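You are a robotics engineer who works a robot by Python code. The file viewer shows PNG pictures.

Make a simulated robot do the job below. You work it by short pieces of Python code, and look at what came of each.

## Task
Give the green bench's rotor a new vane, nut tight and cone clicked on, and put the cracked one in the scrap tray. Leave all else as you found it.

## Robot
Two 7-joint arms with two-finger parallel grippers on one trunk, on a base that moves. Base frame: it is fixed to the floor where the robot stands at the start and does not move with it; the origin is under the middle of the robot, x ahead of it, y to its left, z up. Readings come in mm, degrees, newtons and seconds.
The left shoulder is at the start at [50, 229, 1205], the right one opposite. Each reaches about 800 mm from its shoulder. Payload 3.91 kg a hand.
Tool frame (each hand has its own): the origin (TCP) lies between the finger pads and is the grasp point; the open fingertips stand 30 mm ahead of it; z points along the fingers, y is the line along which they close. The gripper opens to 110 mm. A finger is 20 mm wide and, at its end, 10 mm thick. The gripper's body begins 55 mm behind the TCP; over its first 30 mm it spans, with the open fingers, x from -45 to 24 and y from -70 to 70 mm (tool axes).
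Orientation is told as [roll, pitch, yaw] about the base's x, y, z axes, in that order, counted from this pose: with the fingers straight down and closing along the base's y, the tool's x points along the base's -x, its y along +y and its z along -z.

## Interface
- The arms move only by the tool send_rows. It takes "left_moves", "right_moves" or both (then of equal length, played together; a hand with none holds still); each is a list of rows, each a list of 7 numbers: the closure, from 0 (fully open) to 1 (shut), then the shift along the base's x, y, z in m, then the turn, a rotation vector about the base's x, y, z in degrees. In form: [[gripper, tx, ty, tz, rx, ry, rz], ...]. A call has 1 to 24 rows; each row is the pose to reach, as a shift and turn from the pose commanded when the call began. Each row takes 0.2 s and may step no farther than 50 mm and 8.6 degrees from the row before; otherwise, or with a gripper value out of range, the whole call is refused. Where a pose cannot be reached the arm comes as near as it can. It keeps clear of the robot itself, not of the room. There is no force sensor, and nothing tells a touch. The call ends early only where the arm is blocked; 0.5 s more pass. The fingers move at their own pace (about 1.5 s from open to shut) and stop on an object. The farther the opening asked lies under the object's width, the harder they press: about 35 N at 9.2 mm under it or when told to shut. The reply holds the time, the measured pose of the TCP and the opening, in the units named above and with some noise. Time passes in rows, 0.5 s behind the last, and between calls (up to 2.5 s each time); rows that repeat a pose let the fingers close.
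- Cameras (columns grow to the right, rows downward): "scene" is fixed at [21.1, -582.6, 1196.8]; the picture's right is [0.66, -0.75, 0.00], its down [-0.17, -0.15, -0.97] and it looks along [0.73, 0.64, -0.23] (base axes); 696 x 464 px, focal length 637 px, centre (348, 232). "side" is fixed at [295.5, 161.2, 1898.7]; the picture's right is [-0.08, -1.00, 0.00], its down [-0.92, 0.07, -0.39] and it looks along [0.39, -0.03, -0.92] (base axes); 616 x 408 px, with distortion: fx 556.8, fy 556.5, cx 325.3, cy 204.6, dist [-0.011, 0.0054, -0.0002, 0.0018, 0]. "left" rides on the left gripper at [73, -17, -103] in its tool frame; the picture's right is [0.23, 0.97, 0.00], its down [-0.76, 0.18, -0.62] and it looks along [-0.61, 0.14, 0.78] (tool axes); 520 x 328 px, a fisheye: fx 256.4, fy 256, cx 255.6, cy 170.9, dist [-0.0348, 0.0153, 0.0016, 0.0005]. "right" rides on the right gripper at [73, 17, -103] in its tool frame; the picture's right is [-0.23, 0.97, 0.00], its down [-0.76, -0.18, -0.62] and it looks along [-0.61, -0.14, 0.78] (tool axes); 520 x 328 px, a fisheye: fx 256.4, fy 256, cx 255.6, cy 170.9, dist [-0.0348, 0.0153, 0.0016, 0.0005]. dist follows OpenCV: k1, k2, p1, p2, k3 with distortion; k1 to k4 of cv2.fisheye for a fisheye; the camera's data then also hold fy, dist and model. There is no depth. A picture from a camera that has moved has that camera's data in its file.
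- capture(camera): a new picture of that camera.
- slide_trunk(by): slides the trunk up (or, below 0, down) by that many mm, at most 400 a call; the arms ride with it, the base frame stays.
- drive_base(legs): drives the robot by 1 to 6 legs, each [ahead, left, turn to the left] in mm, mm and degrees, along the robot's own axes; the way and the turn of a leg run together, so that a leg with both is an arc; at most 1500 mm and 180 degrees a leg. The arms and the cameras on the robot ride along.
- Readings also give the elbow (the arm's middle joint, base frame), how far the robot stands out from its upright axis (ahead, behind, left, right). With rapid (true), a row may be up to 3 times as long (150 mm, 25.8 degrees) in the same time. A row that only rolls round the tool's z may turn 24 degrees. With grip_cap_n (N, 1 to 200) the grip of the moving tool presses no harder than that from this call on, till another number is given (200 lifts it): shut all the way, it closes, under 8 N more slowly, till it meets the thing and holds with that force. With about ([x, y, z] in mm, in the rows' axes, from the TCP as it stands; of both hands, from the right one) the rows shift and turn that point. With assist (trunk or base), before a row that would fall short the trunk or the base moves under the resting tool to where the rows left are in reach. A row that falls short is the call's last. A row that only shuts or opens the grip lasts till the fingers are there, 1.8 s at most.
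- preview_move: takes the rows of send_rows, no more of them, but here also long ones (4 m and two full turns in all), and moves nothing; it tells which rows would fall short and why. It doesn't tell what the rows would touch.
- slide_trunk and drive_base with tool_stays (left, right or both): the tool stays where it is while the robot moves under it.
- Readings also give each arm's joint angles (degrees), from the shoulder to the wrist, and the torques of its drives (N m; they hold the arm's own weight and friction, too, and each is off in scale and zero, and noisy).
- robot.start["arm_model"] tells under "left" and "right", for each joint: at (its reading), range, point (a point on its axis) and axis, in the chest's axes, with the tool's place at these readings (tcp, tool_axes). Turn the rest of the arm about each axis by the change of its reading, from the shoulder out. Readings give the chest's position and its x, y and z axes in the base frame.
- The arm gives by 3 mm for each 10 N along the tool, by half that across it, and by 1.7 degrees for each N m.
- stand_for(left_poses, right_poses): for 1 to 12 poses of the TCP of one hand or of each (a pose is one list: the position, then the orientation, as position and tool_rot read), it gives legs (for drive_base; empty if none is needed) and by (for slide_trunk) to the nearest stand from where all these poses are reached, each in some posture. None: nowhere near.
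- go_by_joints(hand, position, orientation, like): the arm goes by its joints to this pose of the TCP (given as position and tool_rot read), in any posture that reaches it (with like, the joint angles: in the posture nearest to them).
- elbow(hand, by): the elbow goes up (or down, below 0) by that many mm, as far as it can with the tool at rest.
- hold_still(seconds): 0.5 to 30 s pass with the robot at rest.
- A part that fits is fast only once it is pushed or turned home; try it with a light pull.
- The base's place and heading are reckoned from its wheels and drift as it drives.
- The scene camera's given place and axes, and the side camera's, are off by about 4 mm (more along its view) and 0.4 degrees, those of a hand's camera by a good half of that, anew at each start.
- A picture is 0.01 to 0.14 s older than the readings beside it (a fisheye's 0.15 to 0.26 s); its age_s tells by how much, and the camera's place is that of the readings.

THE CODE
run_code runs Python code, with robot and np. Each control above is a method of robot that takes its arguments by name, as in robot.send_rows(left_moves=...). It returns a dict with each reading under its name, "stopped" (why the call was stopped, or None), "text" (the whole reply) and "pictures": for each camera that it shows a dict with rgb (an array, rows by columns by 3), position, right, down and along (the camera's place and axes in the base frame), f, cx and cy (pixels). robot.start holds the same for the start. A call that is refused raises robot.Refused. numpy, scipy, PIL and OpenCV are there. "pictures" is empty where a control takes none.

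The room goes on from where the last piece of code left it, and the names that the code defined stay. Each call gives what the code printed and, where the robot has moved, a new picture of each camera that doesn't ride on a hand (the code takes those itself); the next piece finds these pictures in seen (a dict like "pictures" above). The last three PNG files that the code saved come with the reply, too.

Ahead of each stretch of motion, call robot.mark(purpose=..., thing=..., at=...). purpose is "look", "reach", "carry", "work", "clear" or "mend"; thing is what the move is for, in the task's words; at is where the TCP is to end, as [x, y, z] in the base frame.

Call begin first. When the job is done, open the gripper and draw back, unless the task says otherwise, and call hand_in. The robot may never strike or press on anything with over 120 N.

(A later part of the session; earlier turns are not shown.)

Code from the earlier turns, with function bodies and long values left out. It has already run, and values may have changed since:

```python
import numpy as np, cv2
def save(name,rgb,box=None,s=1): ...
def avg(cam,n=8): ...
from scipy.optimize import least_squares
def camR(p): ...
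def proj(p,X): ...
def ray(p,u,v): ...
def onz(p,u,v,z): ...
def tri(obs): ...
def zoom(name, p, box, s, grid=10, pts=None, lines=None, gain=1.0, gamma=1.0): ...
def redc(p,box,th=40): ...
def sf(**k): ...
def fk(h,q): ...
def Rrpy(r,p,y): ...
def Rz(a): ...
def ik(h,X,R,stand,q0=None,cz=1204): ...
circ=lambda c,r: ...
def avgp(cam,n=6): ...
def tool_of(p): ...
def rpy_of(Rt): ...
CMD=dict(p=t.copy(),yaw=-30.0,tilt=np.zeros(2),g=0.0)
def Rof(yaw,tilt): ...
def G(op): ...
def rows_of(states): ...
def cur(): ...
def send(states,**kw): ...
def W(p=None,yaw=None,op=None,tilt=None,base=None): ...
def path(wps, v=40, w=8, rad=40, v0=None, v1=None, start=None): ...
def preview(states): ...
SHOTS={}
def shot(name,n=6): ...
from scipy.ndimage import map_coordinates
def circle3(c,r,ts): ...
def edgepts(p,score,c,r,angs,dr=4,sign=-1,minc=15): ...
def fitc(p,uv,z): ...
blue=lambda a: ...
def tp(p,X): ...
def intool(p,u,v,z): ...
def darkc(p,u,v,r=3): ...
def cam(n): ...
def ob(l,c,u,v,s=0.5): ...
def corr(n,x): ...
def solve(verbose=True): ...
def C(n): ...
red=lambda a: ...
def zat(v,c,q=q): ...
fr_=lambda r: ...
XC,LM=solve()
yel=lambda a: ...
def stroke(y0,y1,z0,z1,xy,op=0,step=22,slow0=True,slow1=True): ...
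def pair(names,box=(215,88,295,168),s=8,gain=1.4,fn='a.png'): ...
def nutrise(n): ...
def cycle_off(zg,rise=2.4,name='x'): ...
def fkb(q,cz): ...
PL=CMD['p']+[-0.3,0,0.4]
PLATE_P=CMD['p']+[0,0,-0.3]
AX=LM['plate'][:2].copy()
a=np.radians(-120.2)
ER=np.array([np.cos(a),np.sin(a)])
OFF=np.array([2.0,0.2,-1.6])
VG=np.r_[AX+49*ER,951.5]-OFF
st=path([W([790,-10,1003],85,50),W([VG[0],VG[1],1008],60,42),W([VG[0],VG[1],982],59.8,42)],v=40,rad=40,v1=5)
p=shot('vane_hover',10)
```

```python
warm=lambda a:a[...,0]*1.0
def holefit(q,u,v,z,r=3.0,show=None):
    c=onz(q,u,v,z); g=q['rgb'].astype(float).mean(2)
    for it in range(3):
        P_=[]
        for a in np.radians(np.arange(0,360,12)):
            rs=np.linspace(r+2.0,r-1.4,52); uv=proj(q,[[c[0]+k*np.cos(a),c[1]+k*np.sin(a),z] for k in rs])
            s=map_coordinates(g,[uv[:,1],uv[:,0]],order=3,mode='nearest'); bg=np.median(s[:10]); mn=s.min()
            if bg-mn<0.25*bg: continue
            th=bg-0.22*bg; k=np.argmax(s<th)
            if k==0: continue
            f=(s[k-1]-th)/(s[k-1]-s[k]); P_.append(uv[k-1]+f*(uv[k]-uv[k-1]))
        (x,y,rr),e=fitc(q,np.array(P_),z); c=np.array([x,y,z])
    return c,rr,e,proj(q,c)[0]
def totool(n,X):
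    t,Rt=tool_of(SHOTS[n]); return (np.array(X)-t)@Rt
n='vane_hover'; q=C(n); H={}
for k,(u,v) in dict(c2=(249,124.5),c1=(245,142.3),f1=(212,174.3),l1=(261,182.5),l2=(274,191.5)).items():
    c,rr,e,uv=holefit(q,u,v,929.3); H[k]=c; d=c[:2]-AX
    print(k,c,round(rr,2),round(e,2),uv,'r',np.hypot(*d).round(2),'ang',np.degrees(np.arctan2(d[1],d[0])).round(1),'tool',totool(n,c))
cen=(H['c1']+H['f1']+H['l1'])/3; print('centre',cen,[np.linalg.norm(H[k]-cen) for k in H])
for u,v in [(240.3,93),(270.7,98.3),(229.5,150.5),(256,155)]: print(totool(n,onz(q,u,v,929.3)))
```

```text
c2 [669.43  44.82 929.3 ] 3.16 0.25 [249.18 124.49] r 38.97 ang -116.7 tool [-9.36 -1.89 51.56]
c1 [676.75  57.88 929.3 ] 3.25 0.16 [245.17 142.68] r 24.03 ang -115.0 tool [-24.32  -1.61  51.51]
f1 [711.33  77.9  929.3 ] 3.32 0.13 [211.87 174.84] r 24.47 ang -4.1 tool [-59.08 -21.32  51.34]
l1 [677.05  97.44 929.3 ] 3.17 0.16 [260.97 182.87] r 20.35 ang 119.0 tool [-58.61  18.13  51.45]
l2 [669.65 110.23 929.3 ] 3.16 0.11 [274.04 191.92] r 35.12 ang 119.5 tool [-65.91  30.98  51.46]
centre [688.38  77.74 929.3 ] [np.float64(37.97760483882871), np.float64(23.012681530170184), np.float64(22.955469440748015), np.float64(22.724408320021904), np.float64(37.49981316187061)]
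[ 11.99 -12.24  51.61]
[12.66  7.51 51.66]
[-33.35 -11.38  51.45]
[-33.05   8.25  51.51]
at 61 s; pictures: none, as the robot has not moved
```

```python
VG=CMD['p']+[1.3,-0.8,0]; VG[2]=952.3
st=path([W(VG,60.4,34)],v=16,v1=3)
send(st)
p=shot('vane_pre',10)
send([W(op=0)])
p=shot('vane_g',10); save('l.png',p['rgb'],None,2.5)
VANE_ON=cur()
pair(['vane_pre','vane_g'],box=(195,90,315,215),s=6,gain=1.1)
zoom('b.png',avg('scene',8),(270,230,355,315),10,grid=5,gain=1.2)
```

```text
t 62.4 cmd [661.58  36.29 952.3 ] 60.4 read [663.2, 36.6, 951.5] [0.1, 0.0, 60.1] open 34.5 
  q [70.1, 76.0, -82.4, 124.1, -100.4, 83.0, -41.3] tq [5.95, 2.29, 7.25, 0.73, -0.1, -0.15, 0.05] chest z 1211.8
cam-TCP [663.99  36.6  951.49] [ 0.13  0.27 60.1 ] minus cmd [ 2.41  0.31 -0.81]
t 62.9 cmd [661.58  36.29 952.3 ] 60.4 read [663.2, 36.7, 951.5] [0.1, 0.0, 60.1] open 19.3 
  q [70.0, 76.0, -82.4, 124.1, -100.4, 83.0, -41.3] tq [6.07, 2.11, 6.76, 0.4, -0.08, -0.08, 0.01] chest z 1211.8
cam-TCP [663.95  36.69 951.47] [ 0.14  0.29 60.11] minus cmd [ 2.37  0.39 -0.83]
at 63 s; pictures: scene, side, l.png, a.png, b.png
```

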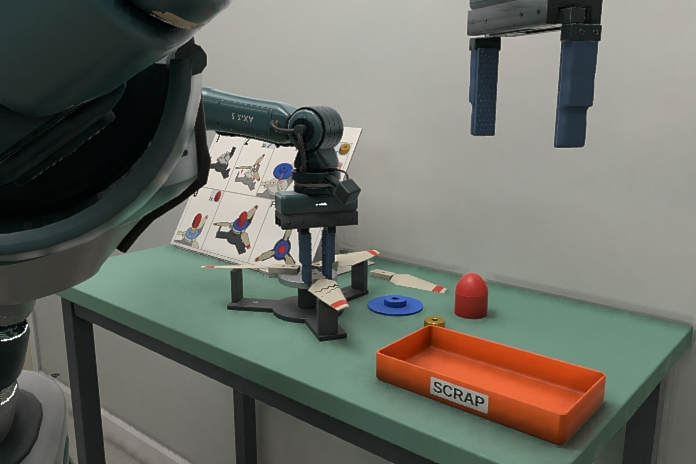

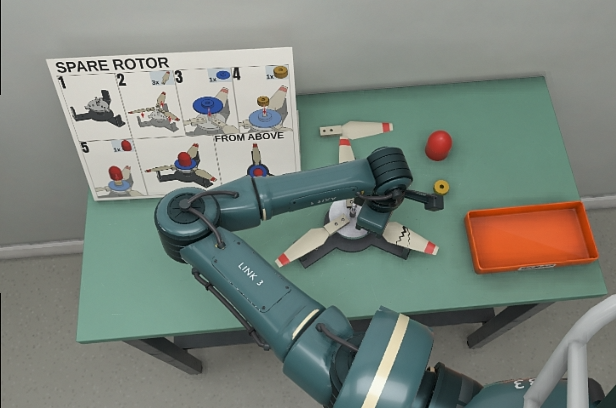

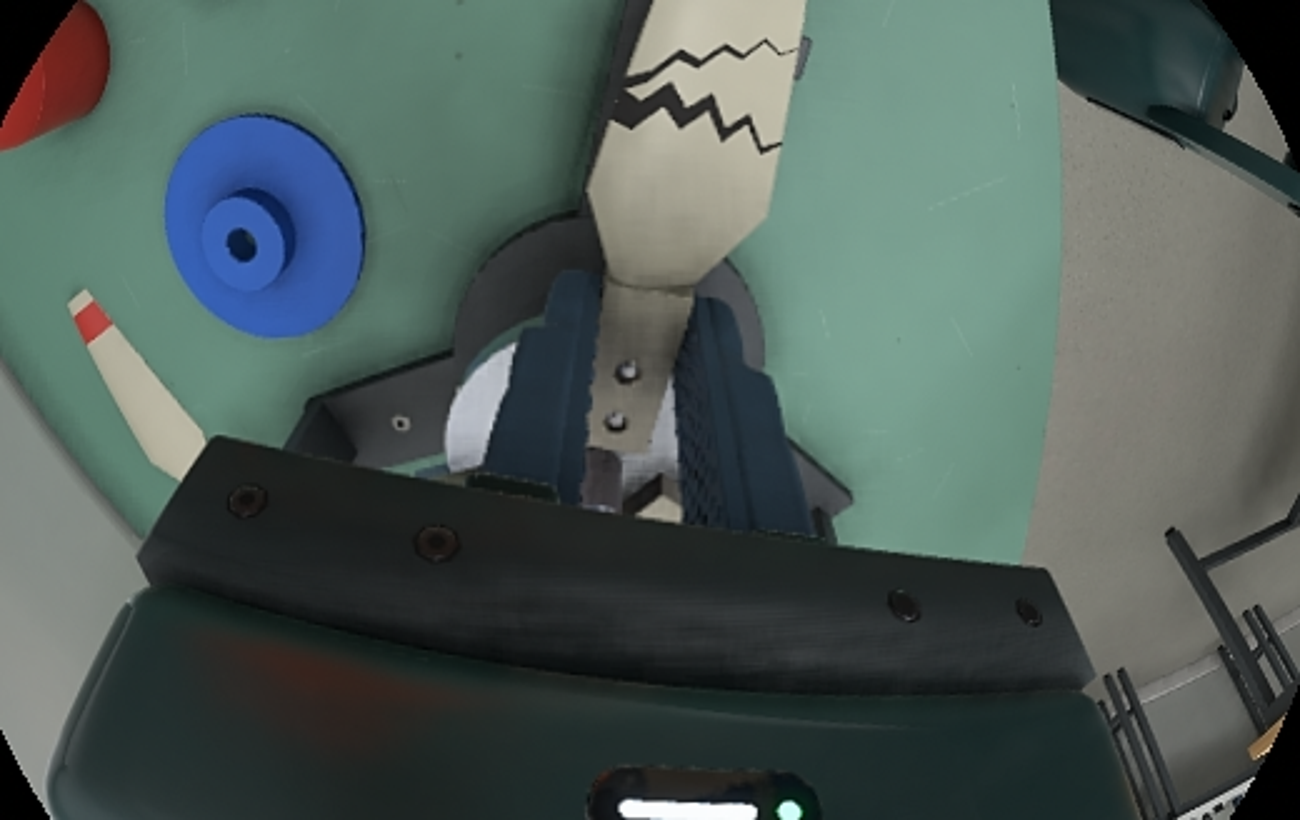

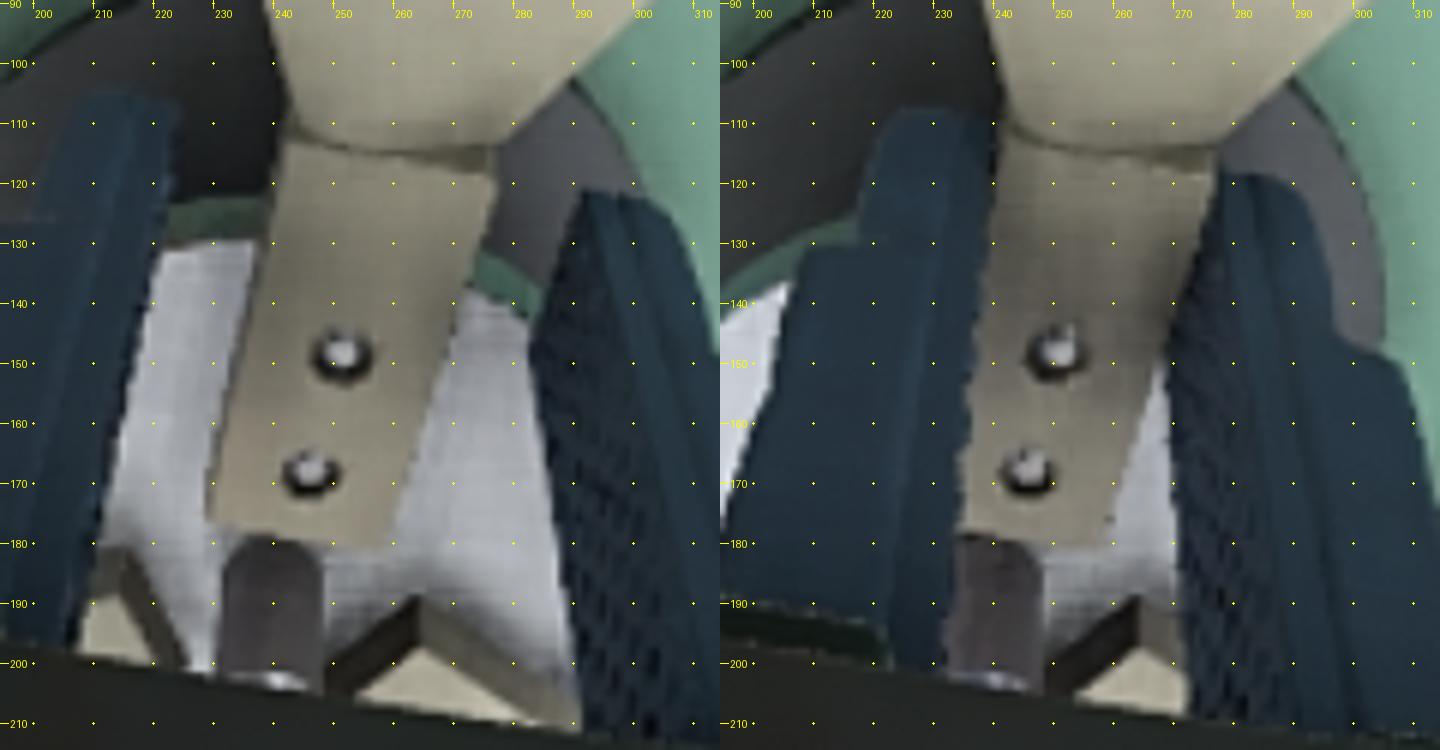

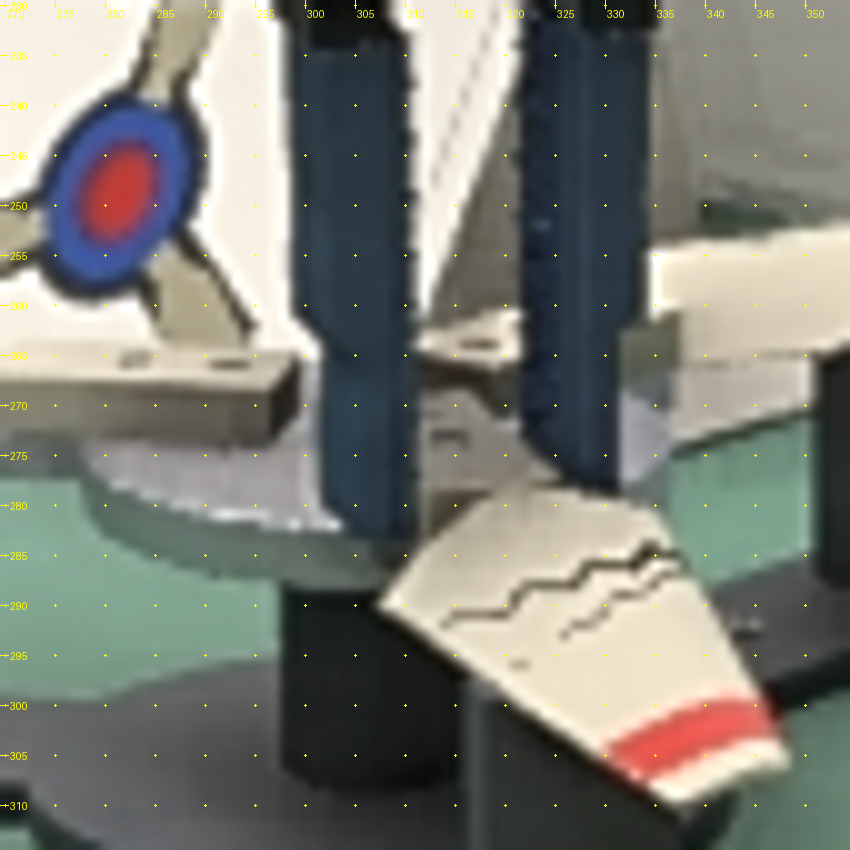

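```python
robot.mark(purpose='carry',thing='cracked vane',at=[629,-215,898])
send([W(VG+[0,0,dz]) for dz in (1.5,5,10,15)])
p=shot('vane_up',10)
pair(['vane_g','vane_up'],box=(195,90,315,215),s=6,gain=1.1)
zoom('b.png',avg('scene',8),(270,230,355,315),10,grid=5,gain=1.2)
qs,qd=C('sc'),C('sd')
for nm,o in dict(trayA=[(qs,376,351),(qd,475,272)],trayB=[(qs,430,324.5),(qd,465,211)],trayC=[(qs,605,374),(qd,582,201)]).items(): print(nm,tri(o)[0])
print('floor corner',tri([(qs,431,346.5),(qd,468,216)]), 'bottom outside',onz(qs,560,443,860),onz(qs,561,414,893))
```

```text
t 64.2 cmd [661.58  36.29 967.3 ] 60.4 read [663.5, 36.8, 966.4] [0.2, 0.0, 60.1] open 19.2 
  q [71.5, 76.2, -80.9, 124.9, -98.5, 85.2, -41.1] tq [7.16, 2.35, 7.01, 1.02, -0.12, 0.01, 0.07] chest z 1211.8
cam-TCP [663.25  36.4  966.95] [ 0.15  0.23 60.13] minus cmd [ 1.68  0.1  -0.35]
trayA [ 567.75 -142.71  891.42]
trayB [ 687.12 -143.56  891.52]
trayC [ 685.24 -372.46  894.73]
floor corner (array([ 683.04, -152.54,  866.06]), [array([ 1.17, -0.55]), array([-0.52,  0.68])]) bottom outside [ 578.06 -370.09  860.  ] [ 573.36 -370.46  893.  ]
at 64 s; pictures: scene, side, a.png, b.png
```

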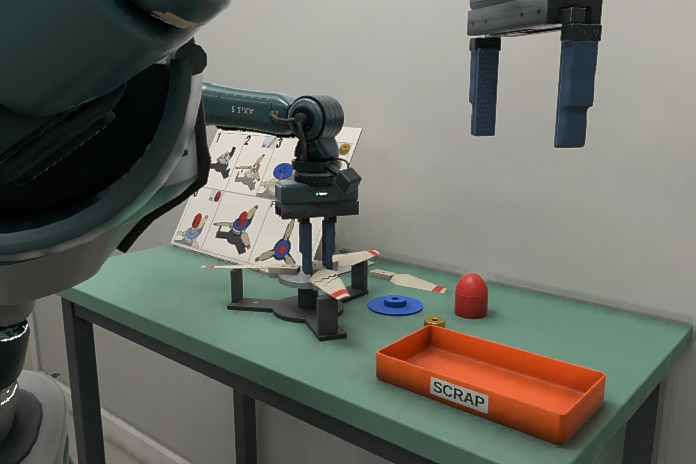

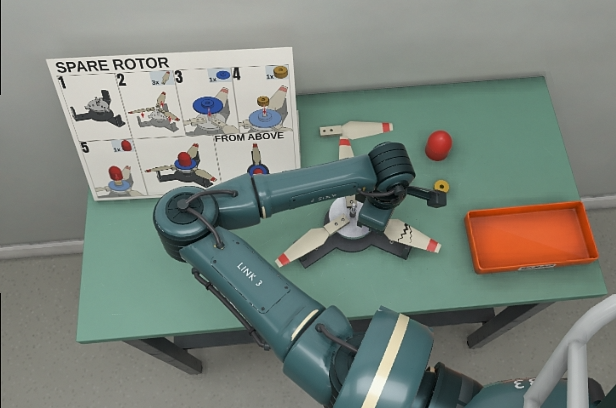

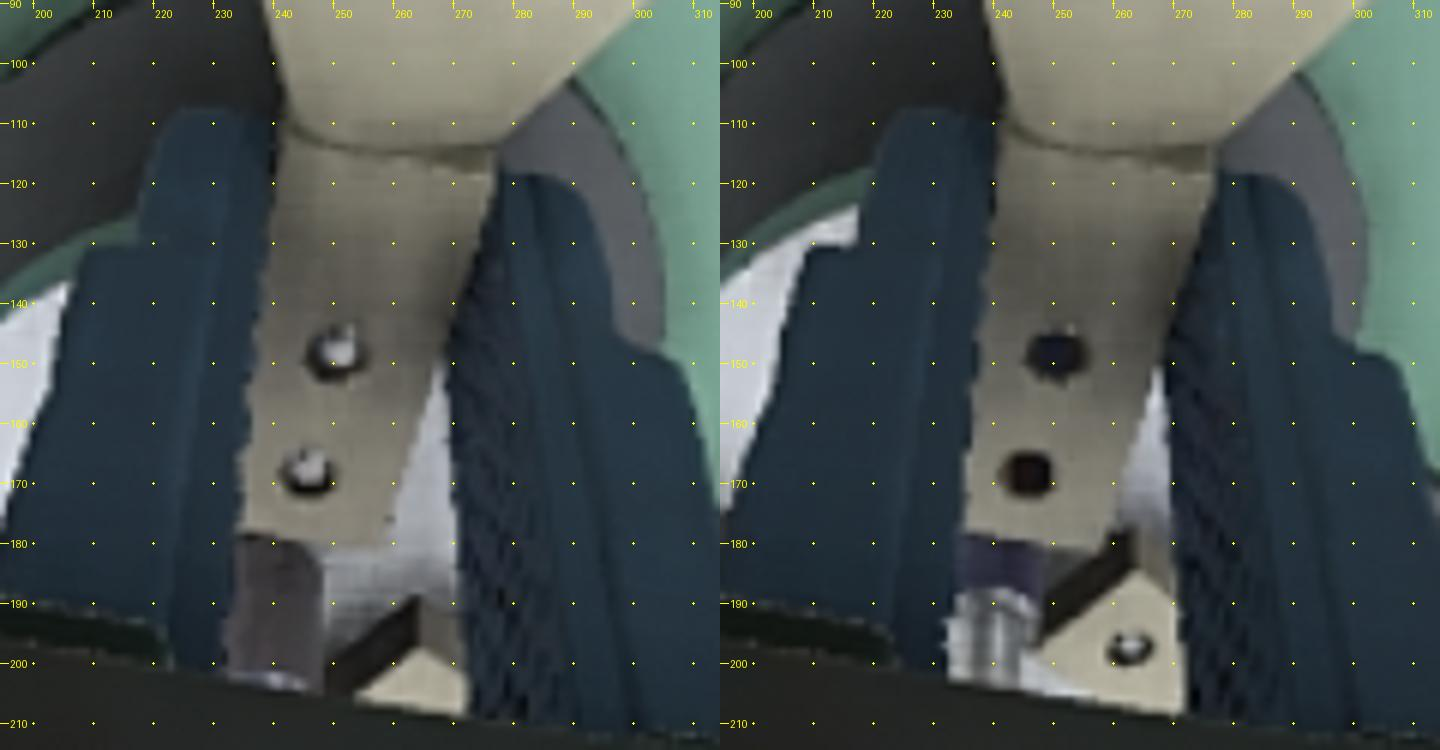

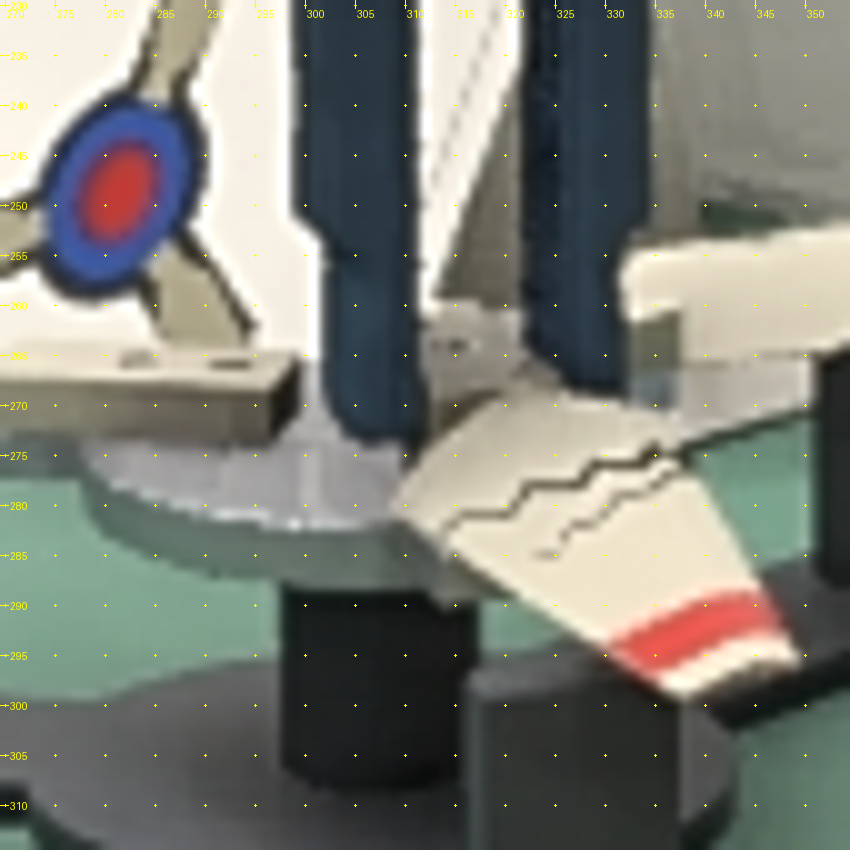

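```python
TP=np.array([627,-212,899.5])
st=path([W([655,25,985],62),W([627,-212,985],88),W(TP,90)],v=42,rad=45,v1=3)
print(len(st)); preview(st); send(st)
p=shot('tray_down'); save('l.png',p['rgb'],None,2)
zoom('a.png',avg('scene',6),(370,280,610,450),5,grid=0)
```

```text
11
every row is in reach
t 66.8 cmd [ 627.  -212.   899.5] 90.0 read [629.1, -211.4, 901.5] [0.1, -0.1, 89.8] open 19.2 
  q [72.1, 27.4, -88.5, 95.9, -106.4, 85.0, 8.9] tq [12.13, -0.6, 7.63, 1.15, -0.09, -0.05, 0.01] chest z 1209.1
cam-TCP [ 628.78 -211.27  900.36] [ 0.12  0.13 89.9 ] minus cmd [1.78 0.73 0.86]
at 67 s; pictures: scene, side, l.png, a.png
```

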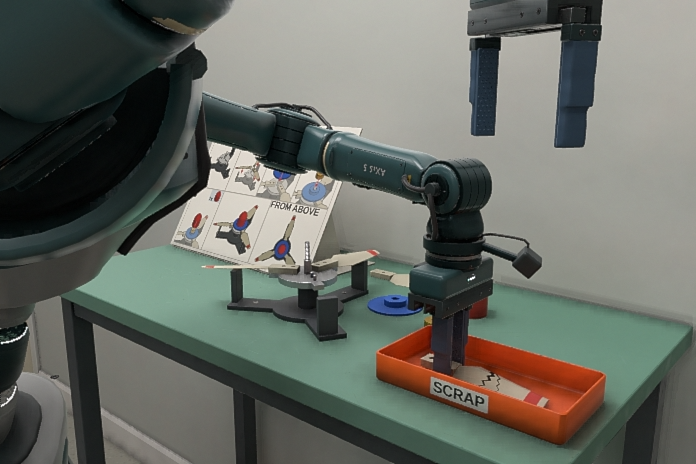

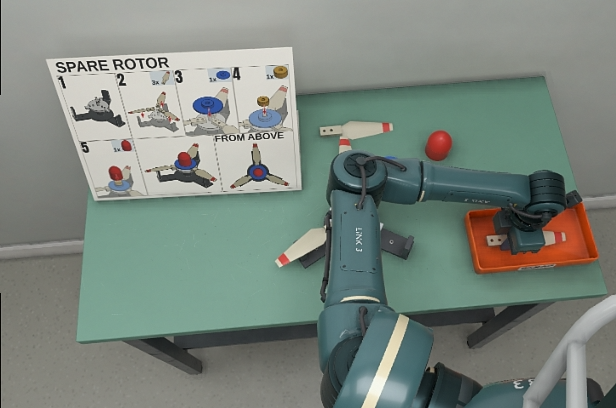

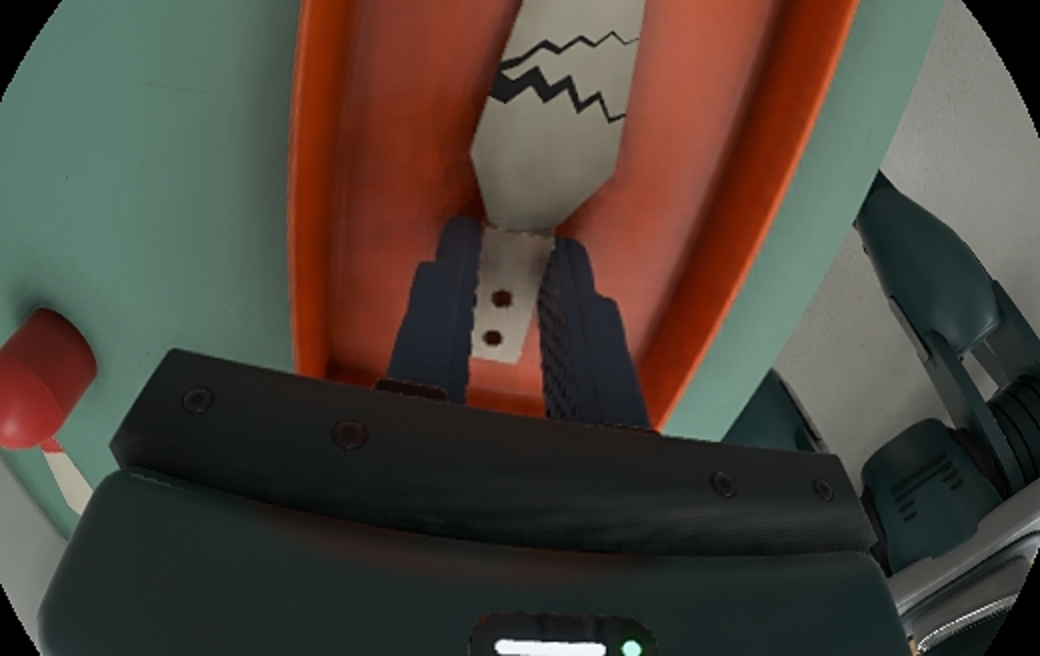

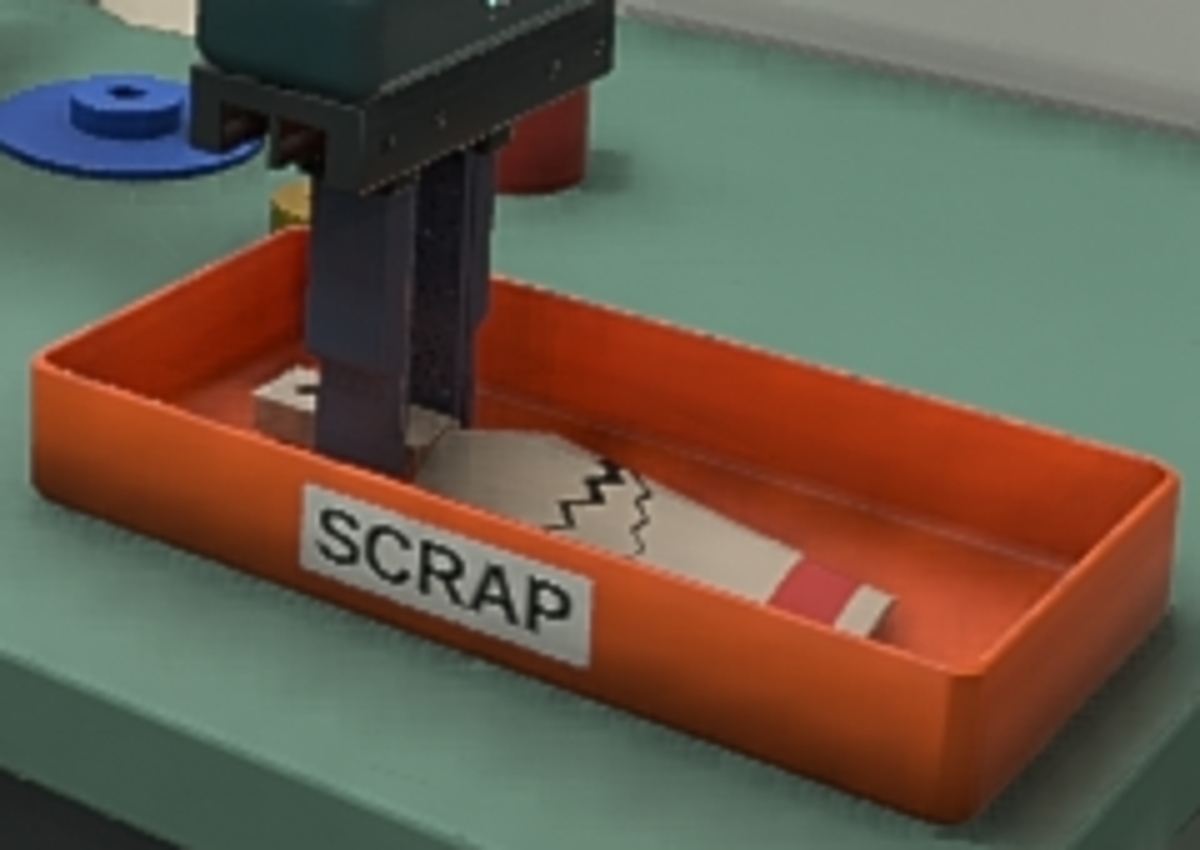

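```python
robot.mark(purpose='clear',thing='cracked vane',at=[629,-212,970])
send([W(op=40)])
NV=np.array([903.5,90.0,892.0])-[1.7,-0.3,-1.0]
robot.mark(purpose='reach',thing='new vane',at=[903.5,90,892])
st=path([W([627,-212,990],90,40),W([NV[0],NV[1],992],90.5,36),W([NV[0],NV[1],921],90.5,36)],v=45,rad=42,v1=5)
print(len(st)); preview(st); o=send(st); print(o['left_elbow'])
p=shot('nv_hover',10); save('l.png',p['rgb'],None,2.5)
zoom('a.png',p,(190,70,320,190),8,gain=1.1)
```

```text
t 67.5 cmd [ 627.  -212.   899.5] 90.0 read [629.1, -211.4, 901.5] [0.1, -0.1, 89.8] open 40.0 
  q [72.1, 27.4, -88.5, 95.9, -106.4, 85.0, 8.9] tq [11.92, -0.06, 7.3, 1.47, -0.11, -0.04, 0.08] chest z 1209.1
15
every row is in reach
t 70.9 cmd [901.8  90.3 921. ] 90.5 read [904.0, 90.1, 916.9] [-0.2, -0.1, 90.2] open 36.5 
  q [73.7, 55.5, -81.5, 58.3, -95.3, 80.9, -57.2] tq [11.03, 2.56, 6.71, 0.25, -0.18, -0.1, 0.06] chest z 1206.9
[642.7, 231.3, 1158.8]
cam-TCP [903.72  89.69 915.76] [-0.03 -0.05 90.15] minus cmd [ 1.92 -0.61 -5.24]
at 71 s; pictures: scene, side, l.png, a.png
```

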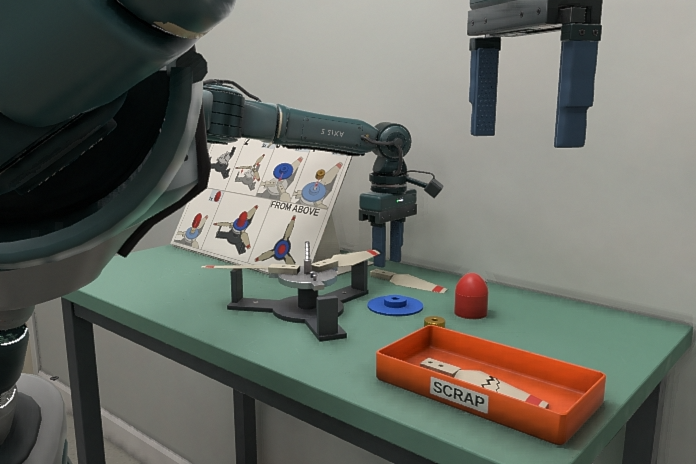

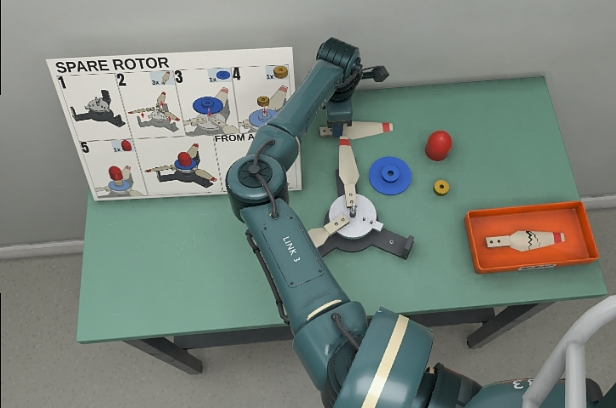

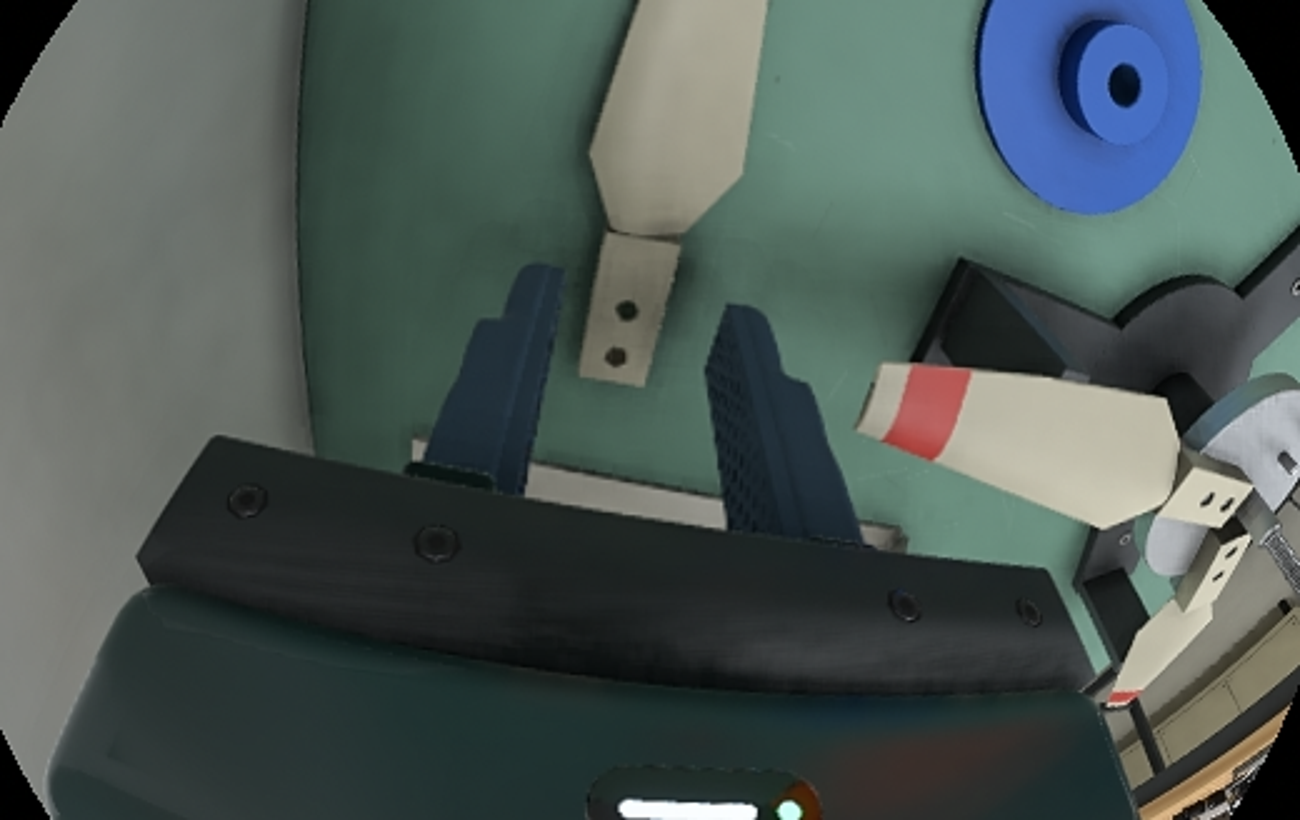

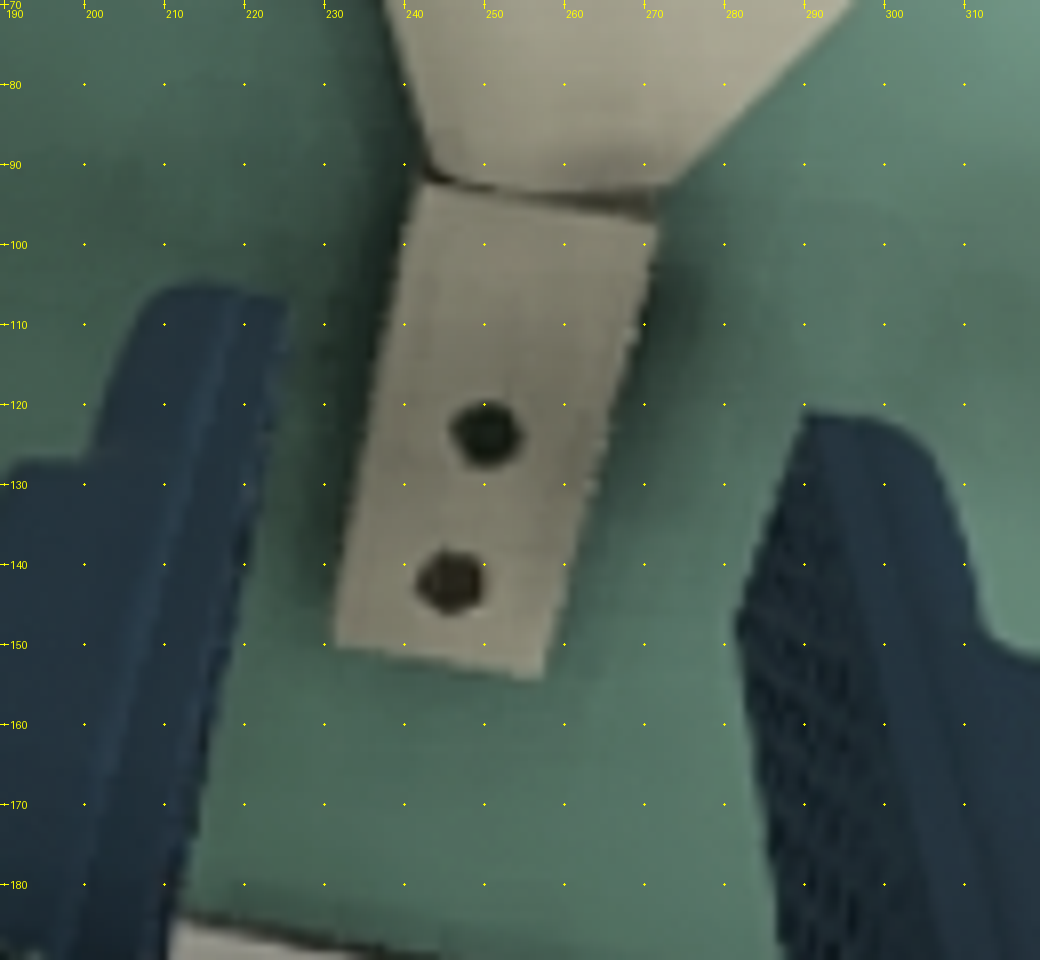

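```python
def toolcam(n):
    q=dict(C(n)); t,Rt=tool_of(SHOTS[n]); R=camR(q)@Rt
    q.update(position=(q['position']-t)@Rt,right=R[0],down=R[1],along=R[2]); return q
def linepts(q,a,b,n=14,half=3.0,score=None,polar=0):
    S=(q['rgb'].astype(float)@np.array([1,0,0.]) if score is None else score(q['rgb'].astype(float)))
    a=np.array(a,float);b=np.array(b,float); d=(b-a)/np.linalg.norm(b-a); nn=np.array([-d[1],d[0]]); out=[]
    for f in np.linspace(0,1,n):
        ks=np.linspace(-half,half,61); uv=a+(b-a)*f+ks[:,None]*nn
        s=map_coordinates(S,[uv[:,1],uv[:,0]],order=3,mode='nearest'); g=np.gradient(s); g=np.abs(g) if polar==0 else g*polar
        k=np.argmax(g); w=np.clip(g-0.4*g[k],0,None)*(np.abs(ks-ks[k])<1.5); out.append(w@uv/w.sum())
    return np.array(out)
def vanefeat(n,guess):
    q=toolcam(n); F={}
    for k in('h1','h2'):
        c,rr,e,uv=holefit(q,*guess[k],guess['z']); F[k]=uv
    return F
for n,g in dict(vane_hover=dict(h1=(245.2,142.7),h2=(249.2,124.5),z=51.5),vane_pre=dict(h1=(246.3,168.5),h2=(251.3,148.8),z=22),vane_g=dict(h1=(246,168.5),h2=(250.7,148.6),z=22),vane_up=dict(h1=(245.7,168.3),h2=(250.7,148.5),z=22),nv_hover=dict(h1=(245.8,142.2),h2=(250.4,123.6),z=50)).items():
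    F=vanefeat(n,g); q=toolcam(n); SHOTS[n]['F']=F
    z=least_squares(lambda z:np.linalg.norm(onz(q,*F['h1'],z[0])-onz(q,*F['h2'],z[0]))-15,[30]).x[0]
    print(n,F,'z by spacing',round(z,1),onz(q,*F['h1'],g['z']),onz(q,*F['h2'],g['z']))
pair(['vane_hover','nv_hover'],box=(222,0,318,165),s=7,gain=1.1)
zoom('b.png',avg('scene',10),(355,235,455,305),12,grid=5,gain=1.2)
```

```text
vane_hover {'h1': array([245.17, 142.68]), 'h2': array([249.18, 124.49])} z by spacing 51.6 [-24.32  -1.61  51.5 ] [-9.33 -1.89 51.5 ]
vane_pre {'h1': array([246.32, 169.  ]), 'h2': array([251.57, 149.34])} z by spacing 22.2 [-24.4    0.22  22.  ] [-9.42  0.28 22.  ]
vane_g {'h1': array([245.9 , 169.02]), 'h2': array([250.52, 149.03])} z by spacing 20.8 [-24.48  -0.03  22.  ] [-9.34 -0.36 22.  ]
vane_up {'h1': array([245.76, 168.82]), 'h2': array([250.77, 149.1 ])} z by spacing 22.1 [-24.34  -0.15  22.  ] [-9.35 -0.21 22.  ]
nv_hover {'h1': array([246.  , 142.41]), 'h2': array([250.38, 124.  ])} z by spacing 49.6 [-23.02  -1.21  50.  ] [-7.98 -1.32 50.  ]
at 71 s; pictures: a.png, b.png
```

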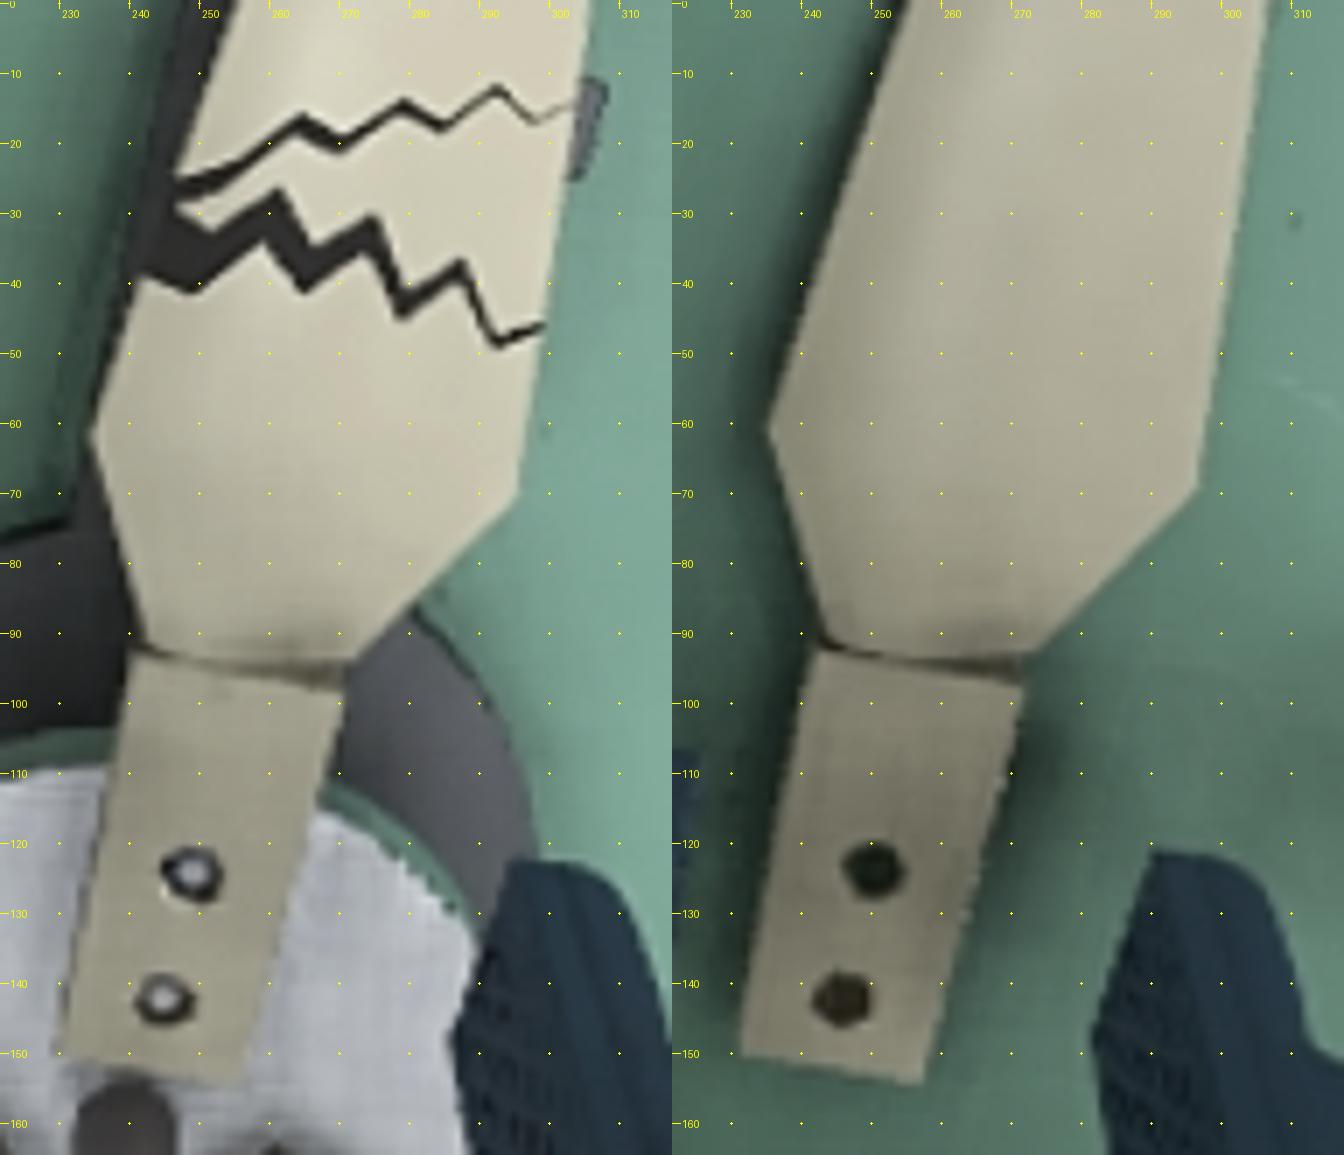

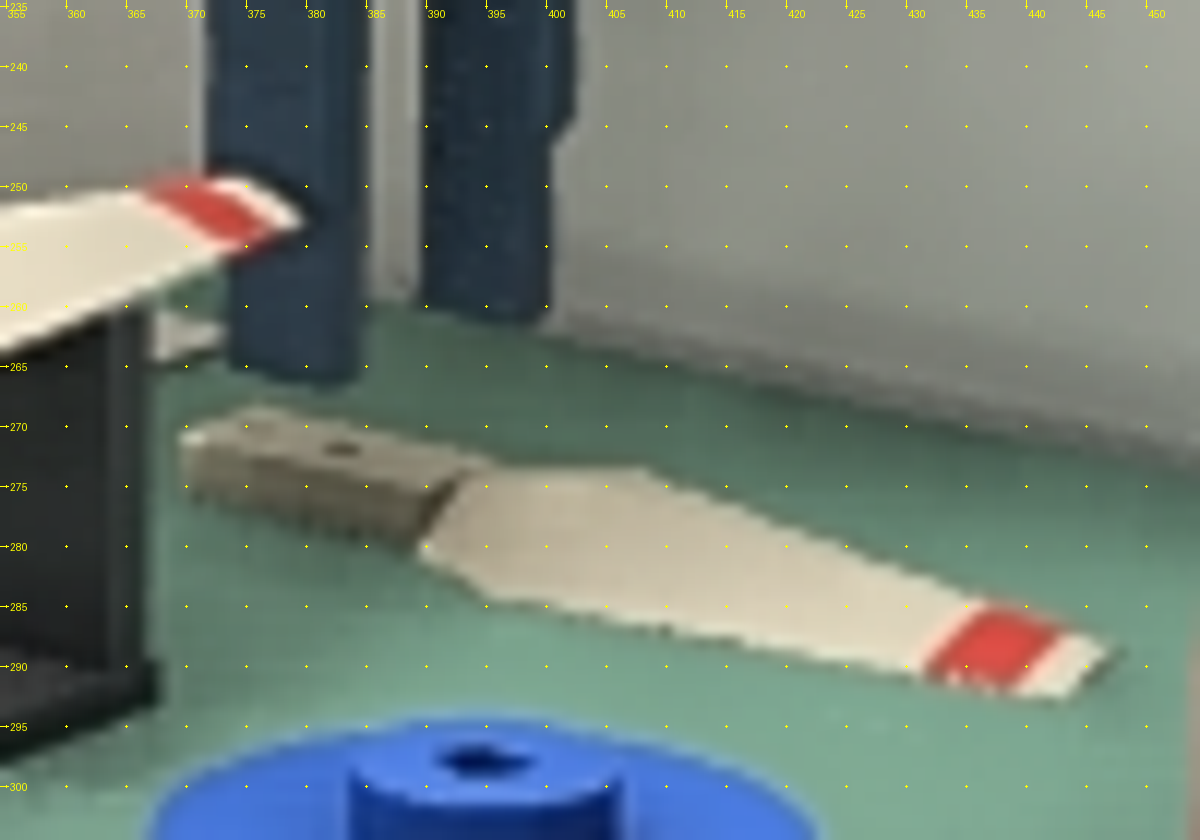

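```python
NV=CMD['p']+[1.0,-1.1,-27.8]
send(path([W(NV,90.7,34)],v=14,v1=2.5))
p=shot('nv_pre',10)
n='nv_pre'; F=vanefeat(n,dict(h1=(246.3,168.5),h2=(251.3,148.8),z=22)); q=toolcam(n); SHOTS[n]['F']=F
z=least_squares(lambda z:np.linalg.norm(onz(q,*F['h1'],z[0])-onz(q,*F['h2'],z[0]))-15,[30]).x[0]
print(F,z,onz(q,*F['h1'],22),onz(q,*F['h2'],22))
pair(['vane_pre','nv_pre'],box=(215,0,330,190),s=6,gain=1.1)
zoom('b.png',avg('scene',10),(355,235,455,305),12,grid=5,gain=1.2)
```

```text
t 72.3 cmd [902.8  89.2 893.2] 90.7 read [905.0, 90.1, 892.2] [0.0, -0.2, 90.5] open 34.1 
  q [71.2, 54.0, -81.8, 55.8, -95.3, 78.0, -57.8] tq [11.09, 2.23, 6.06, -0.14, -0.12, -0.05, 0.07] chest z 1206.9
cam-TCP [903.32  89.6  891.24] [-0.1  -0.06 90.49] minus cmd [ 0.52  0.4  -1.96]
{'h1': array([244.59, 168.24]), 'h2': array([249.32, 148.6 ])} 23.23470257358754 [-24.05  -0.94  22.  ] [-9.2  -1.11 22.  ]
at 72 s; pictures: scene, side, a.png, b.png
```

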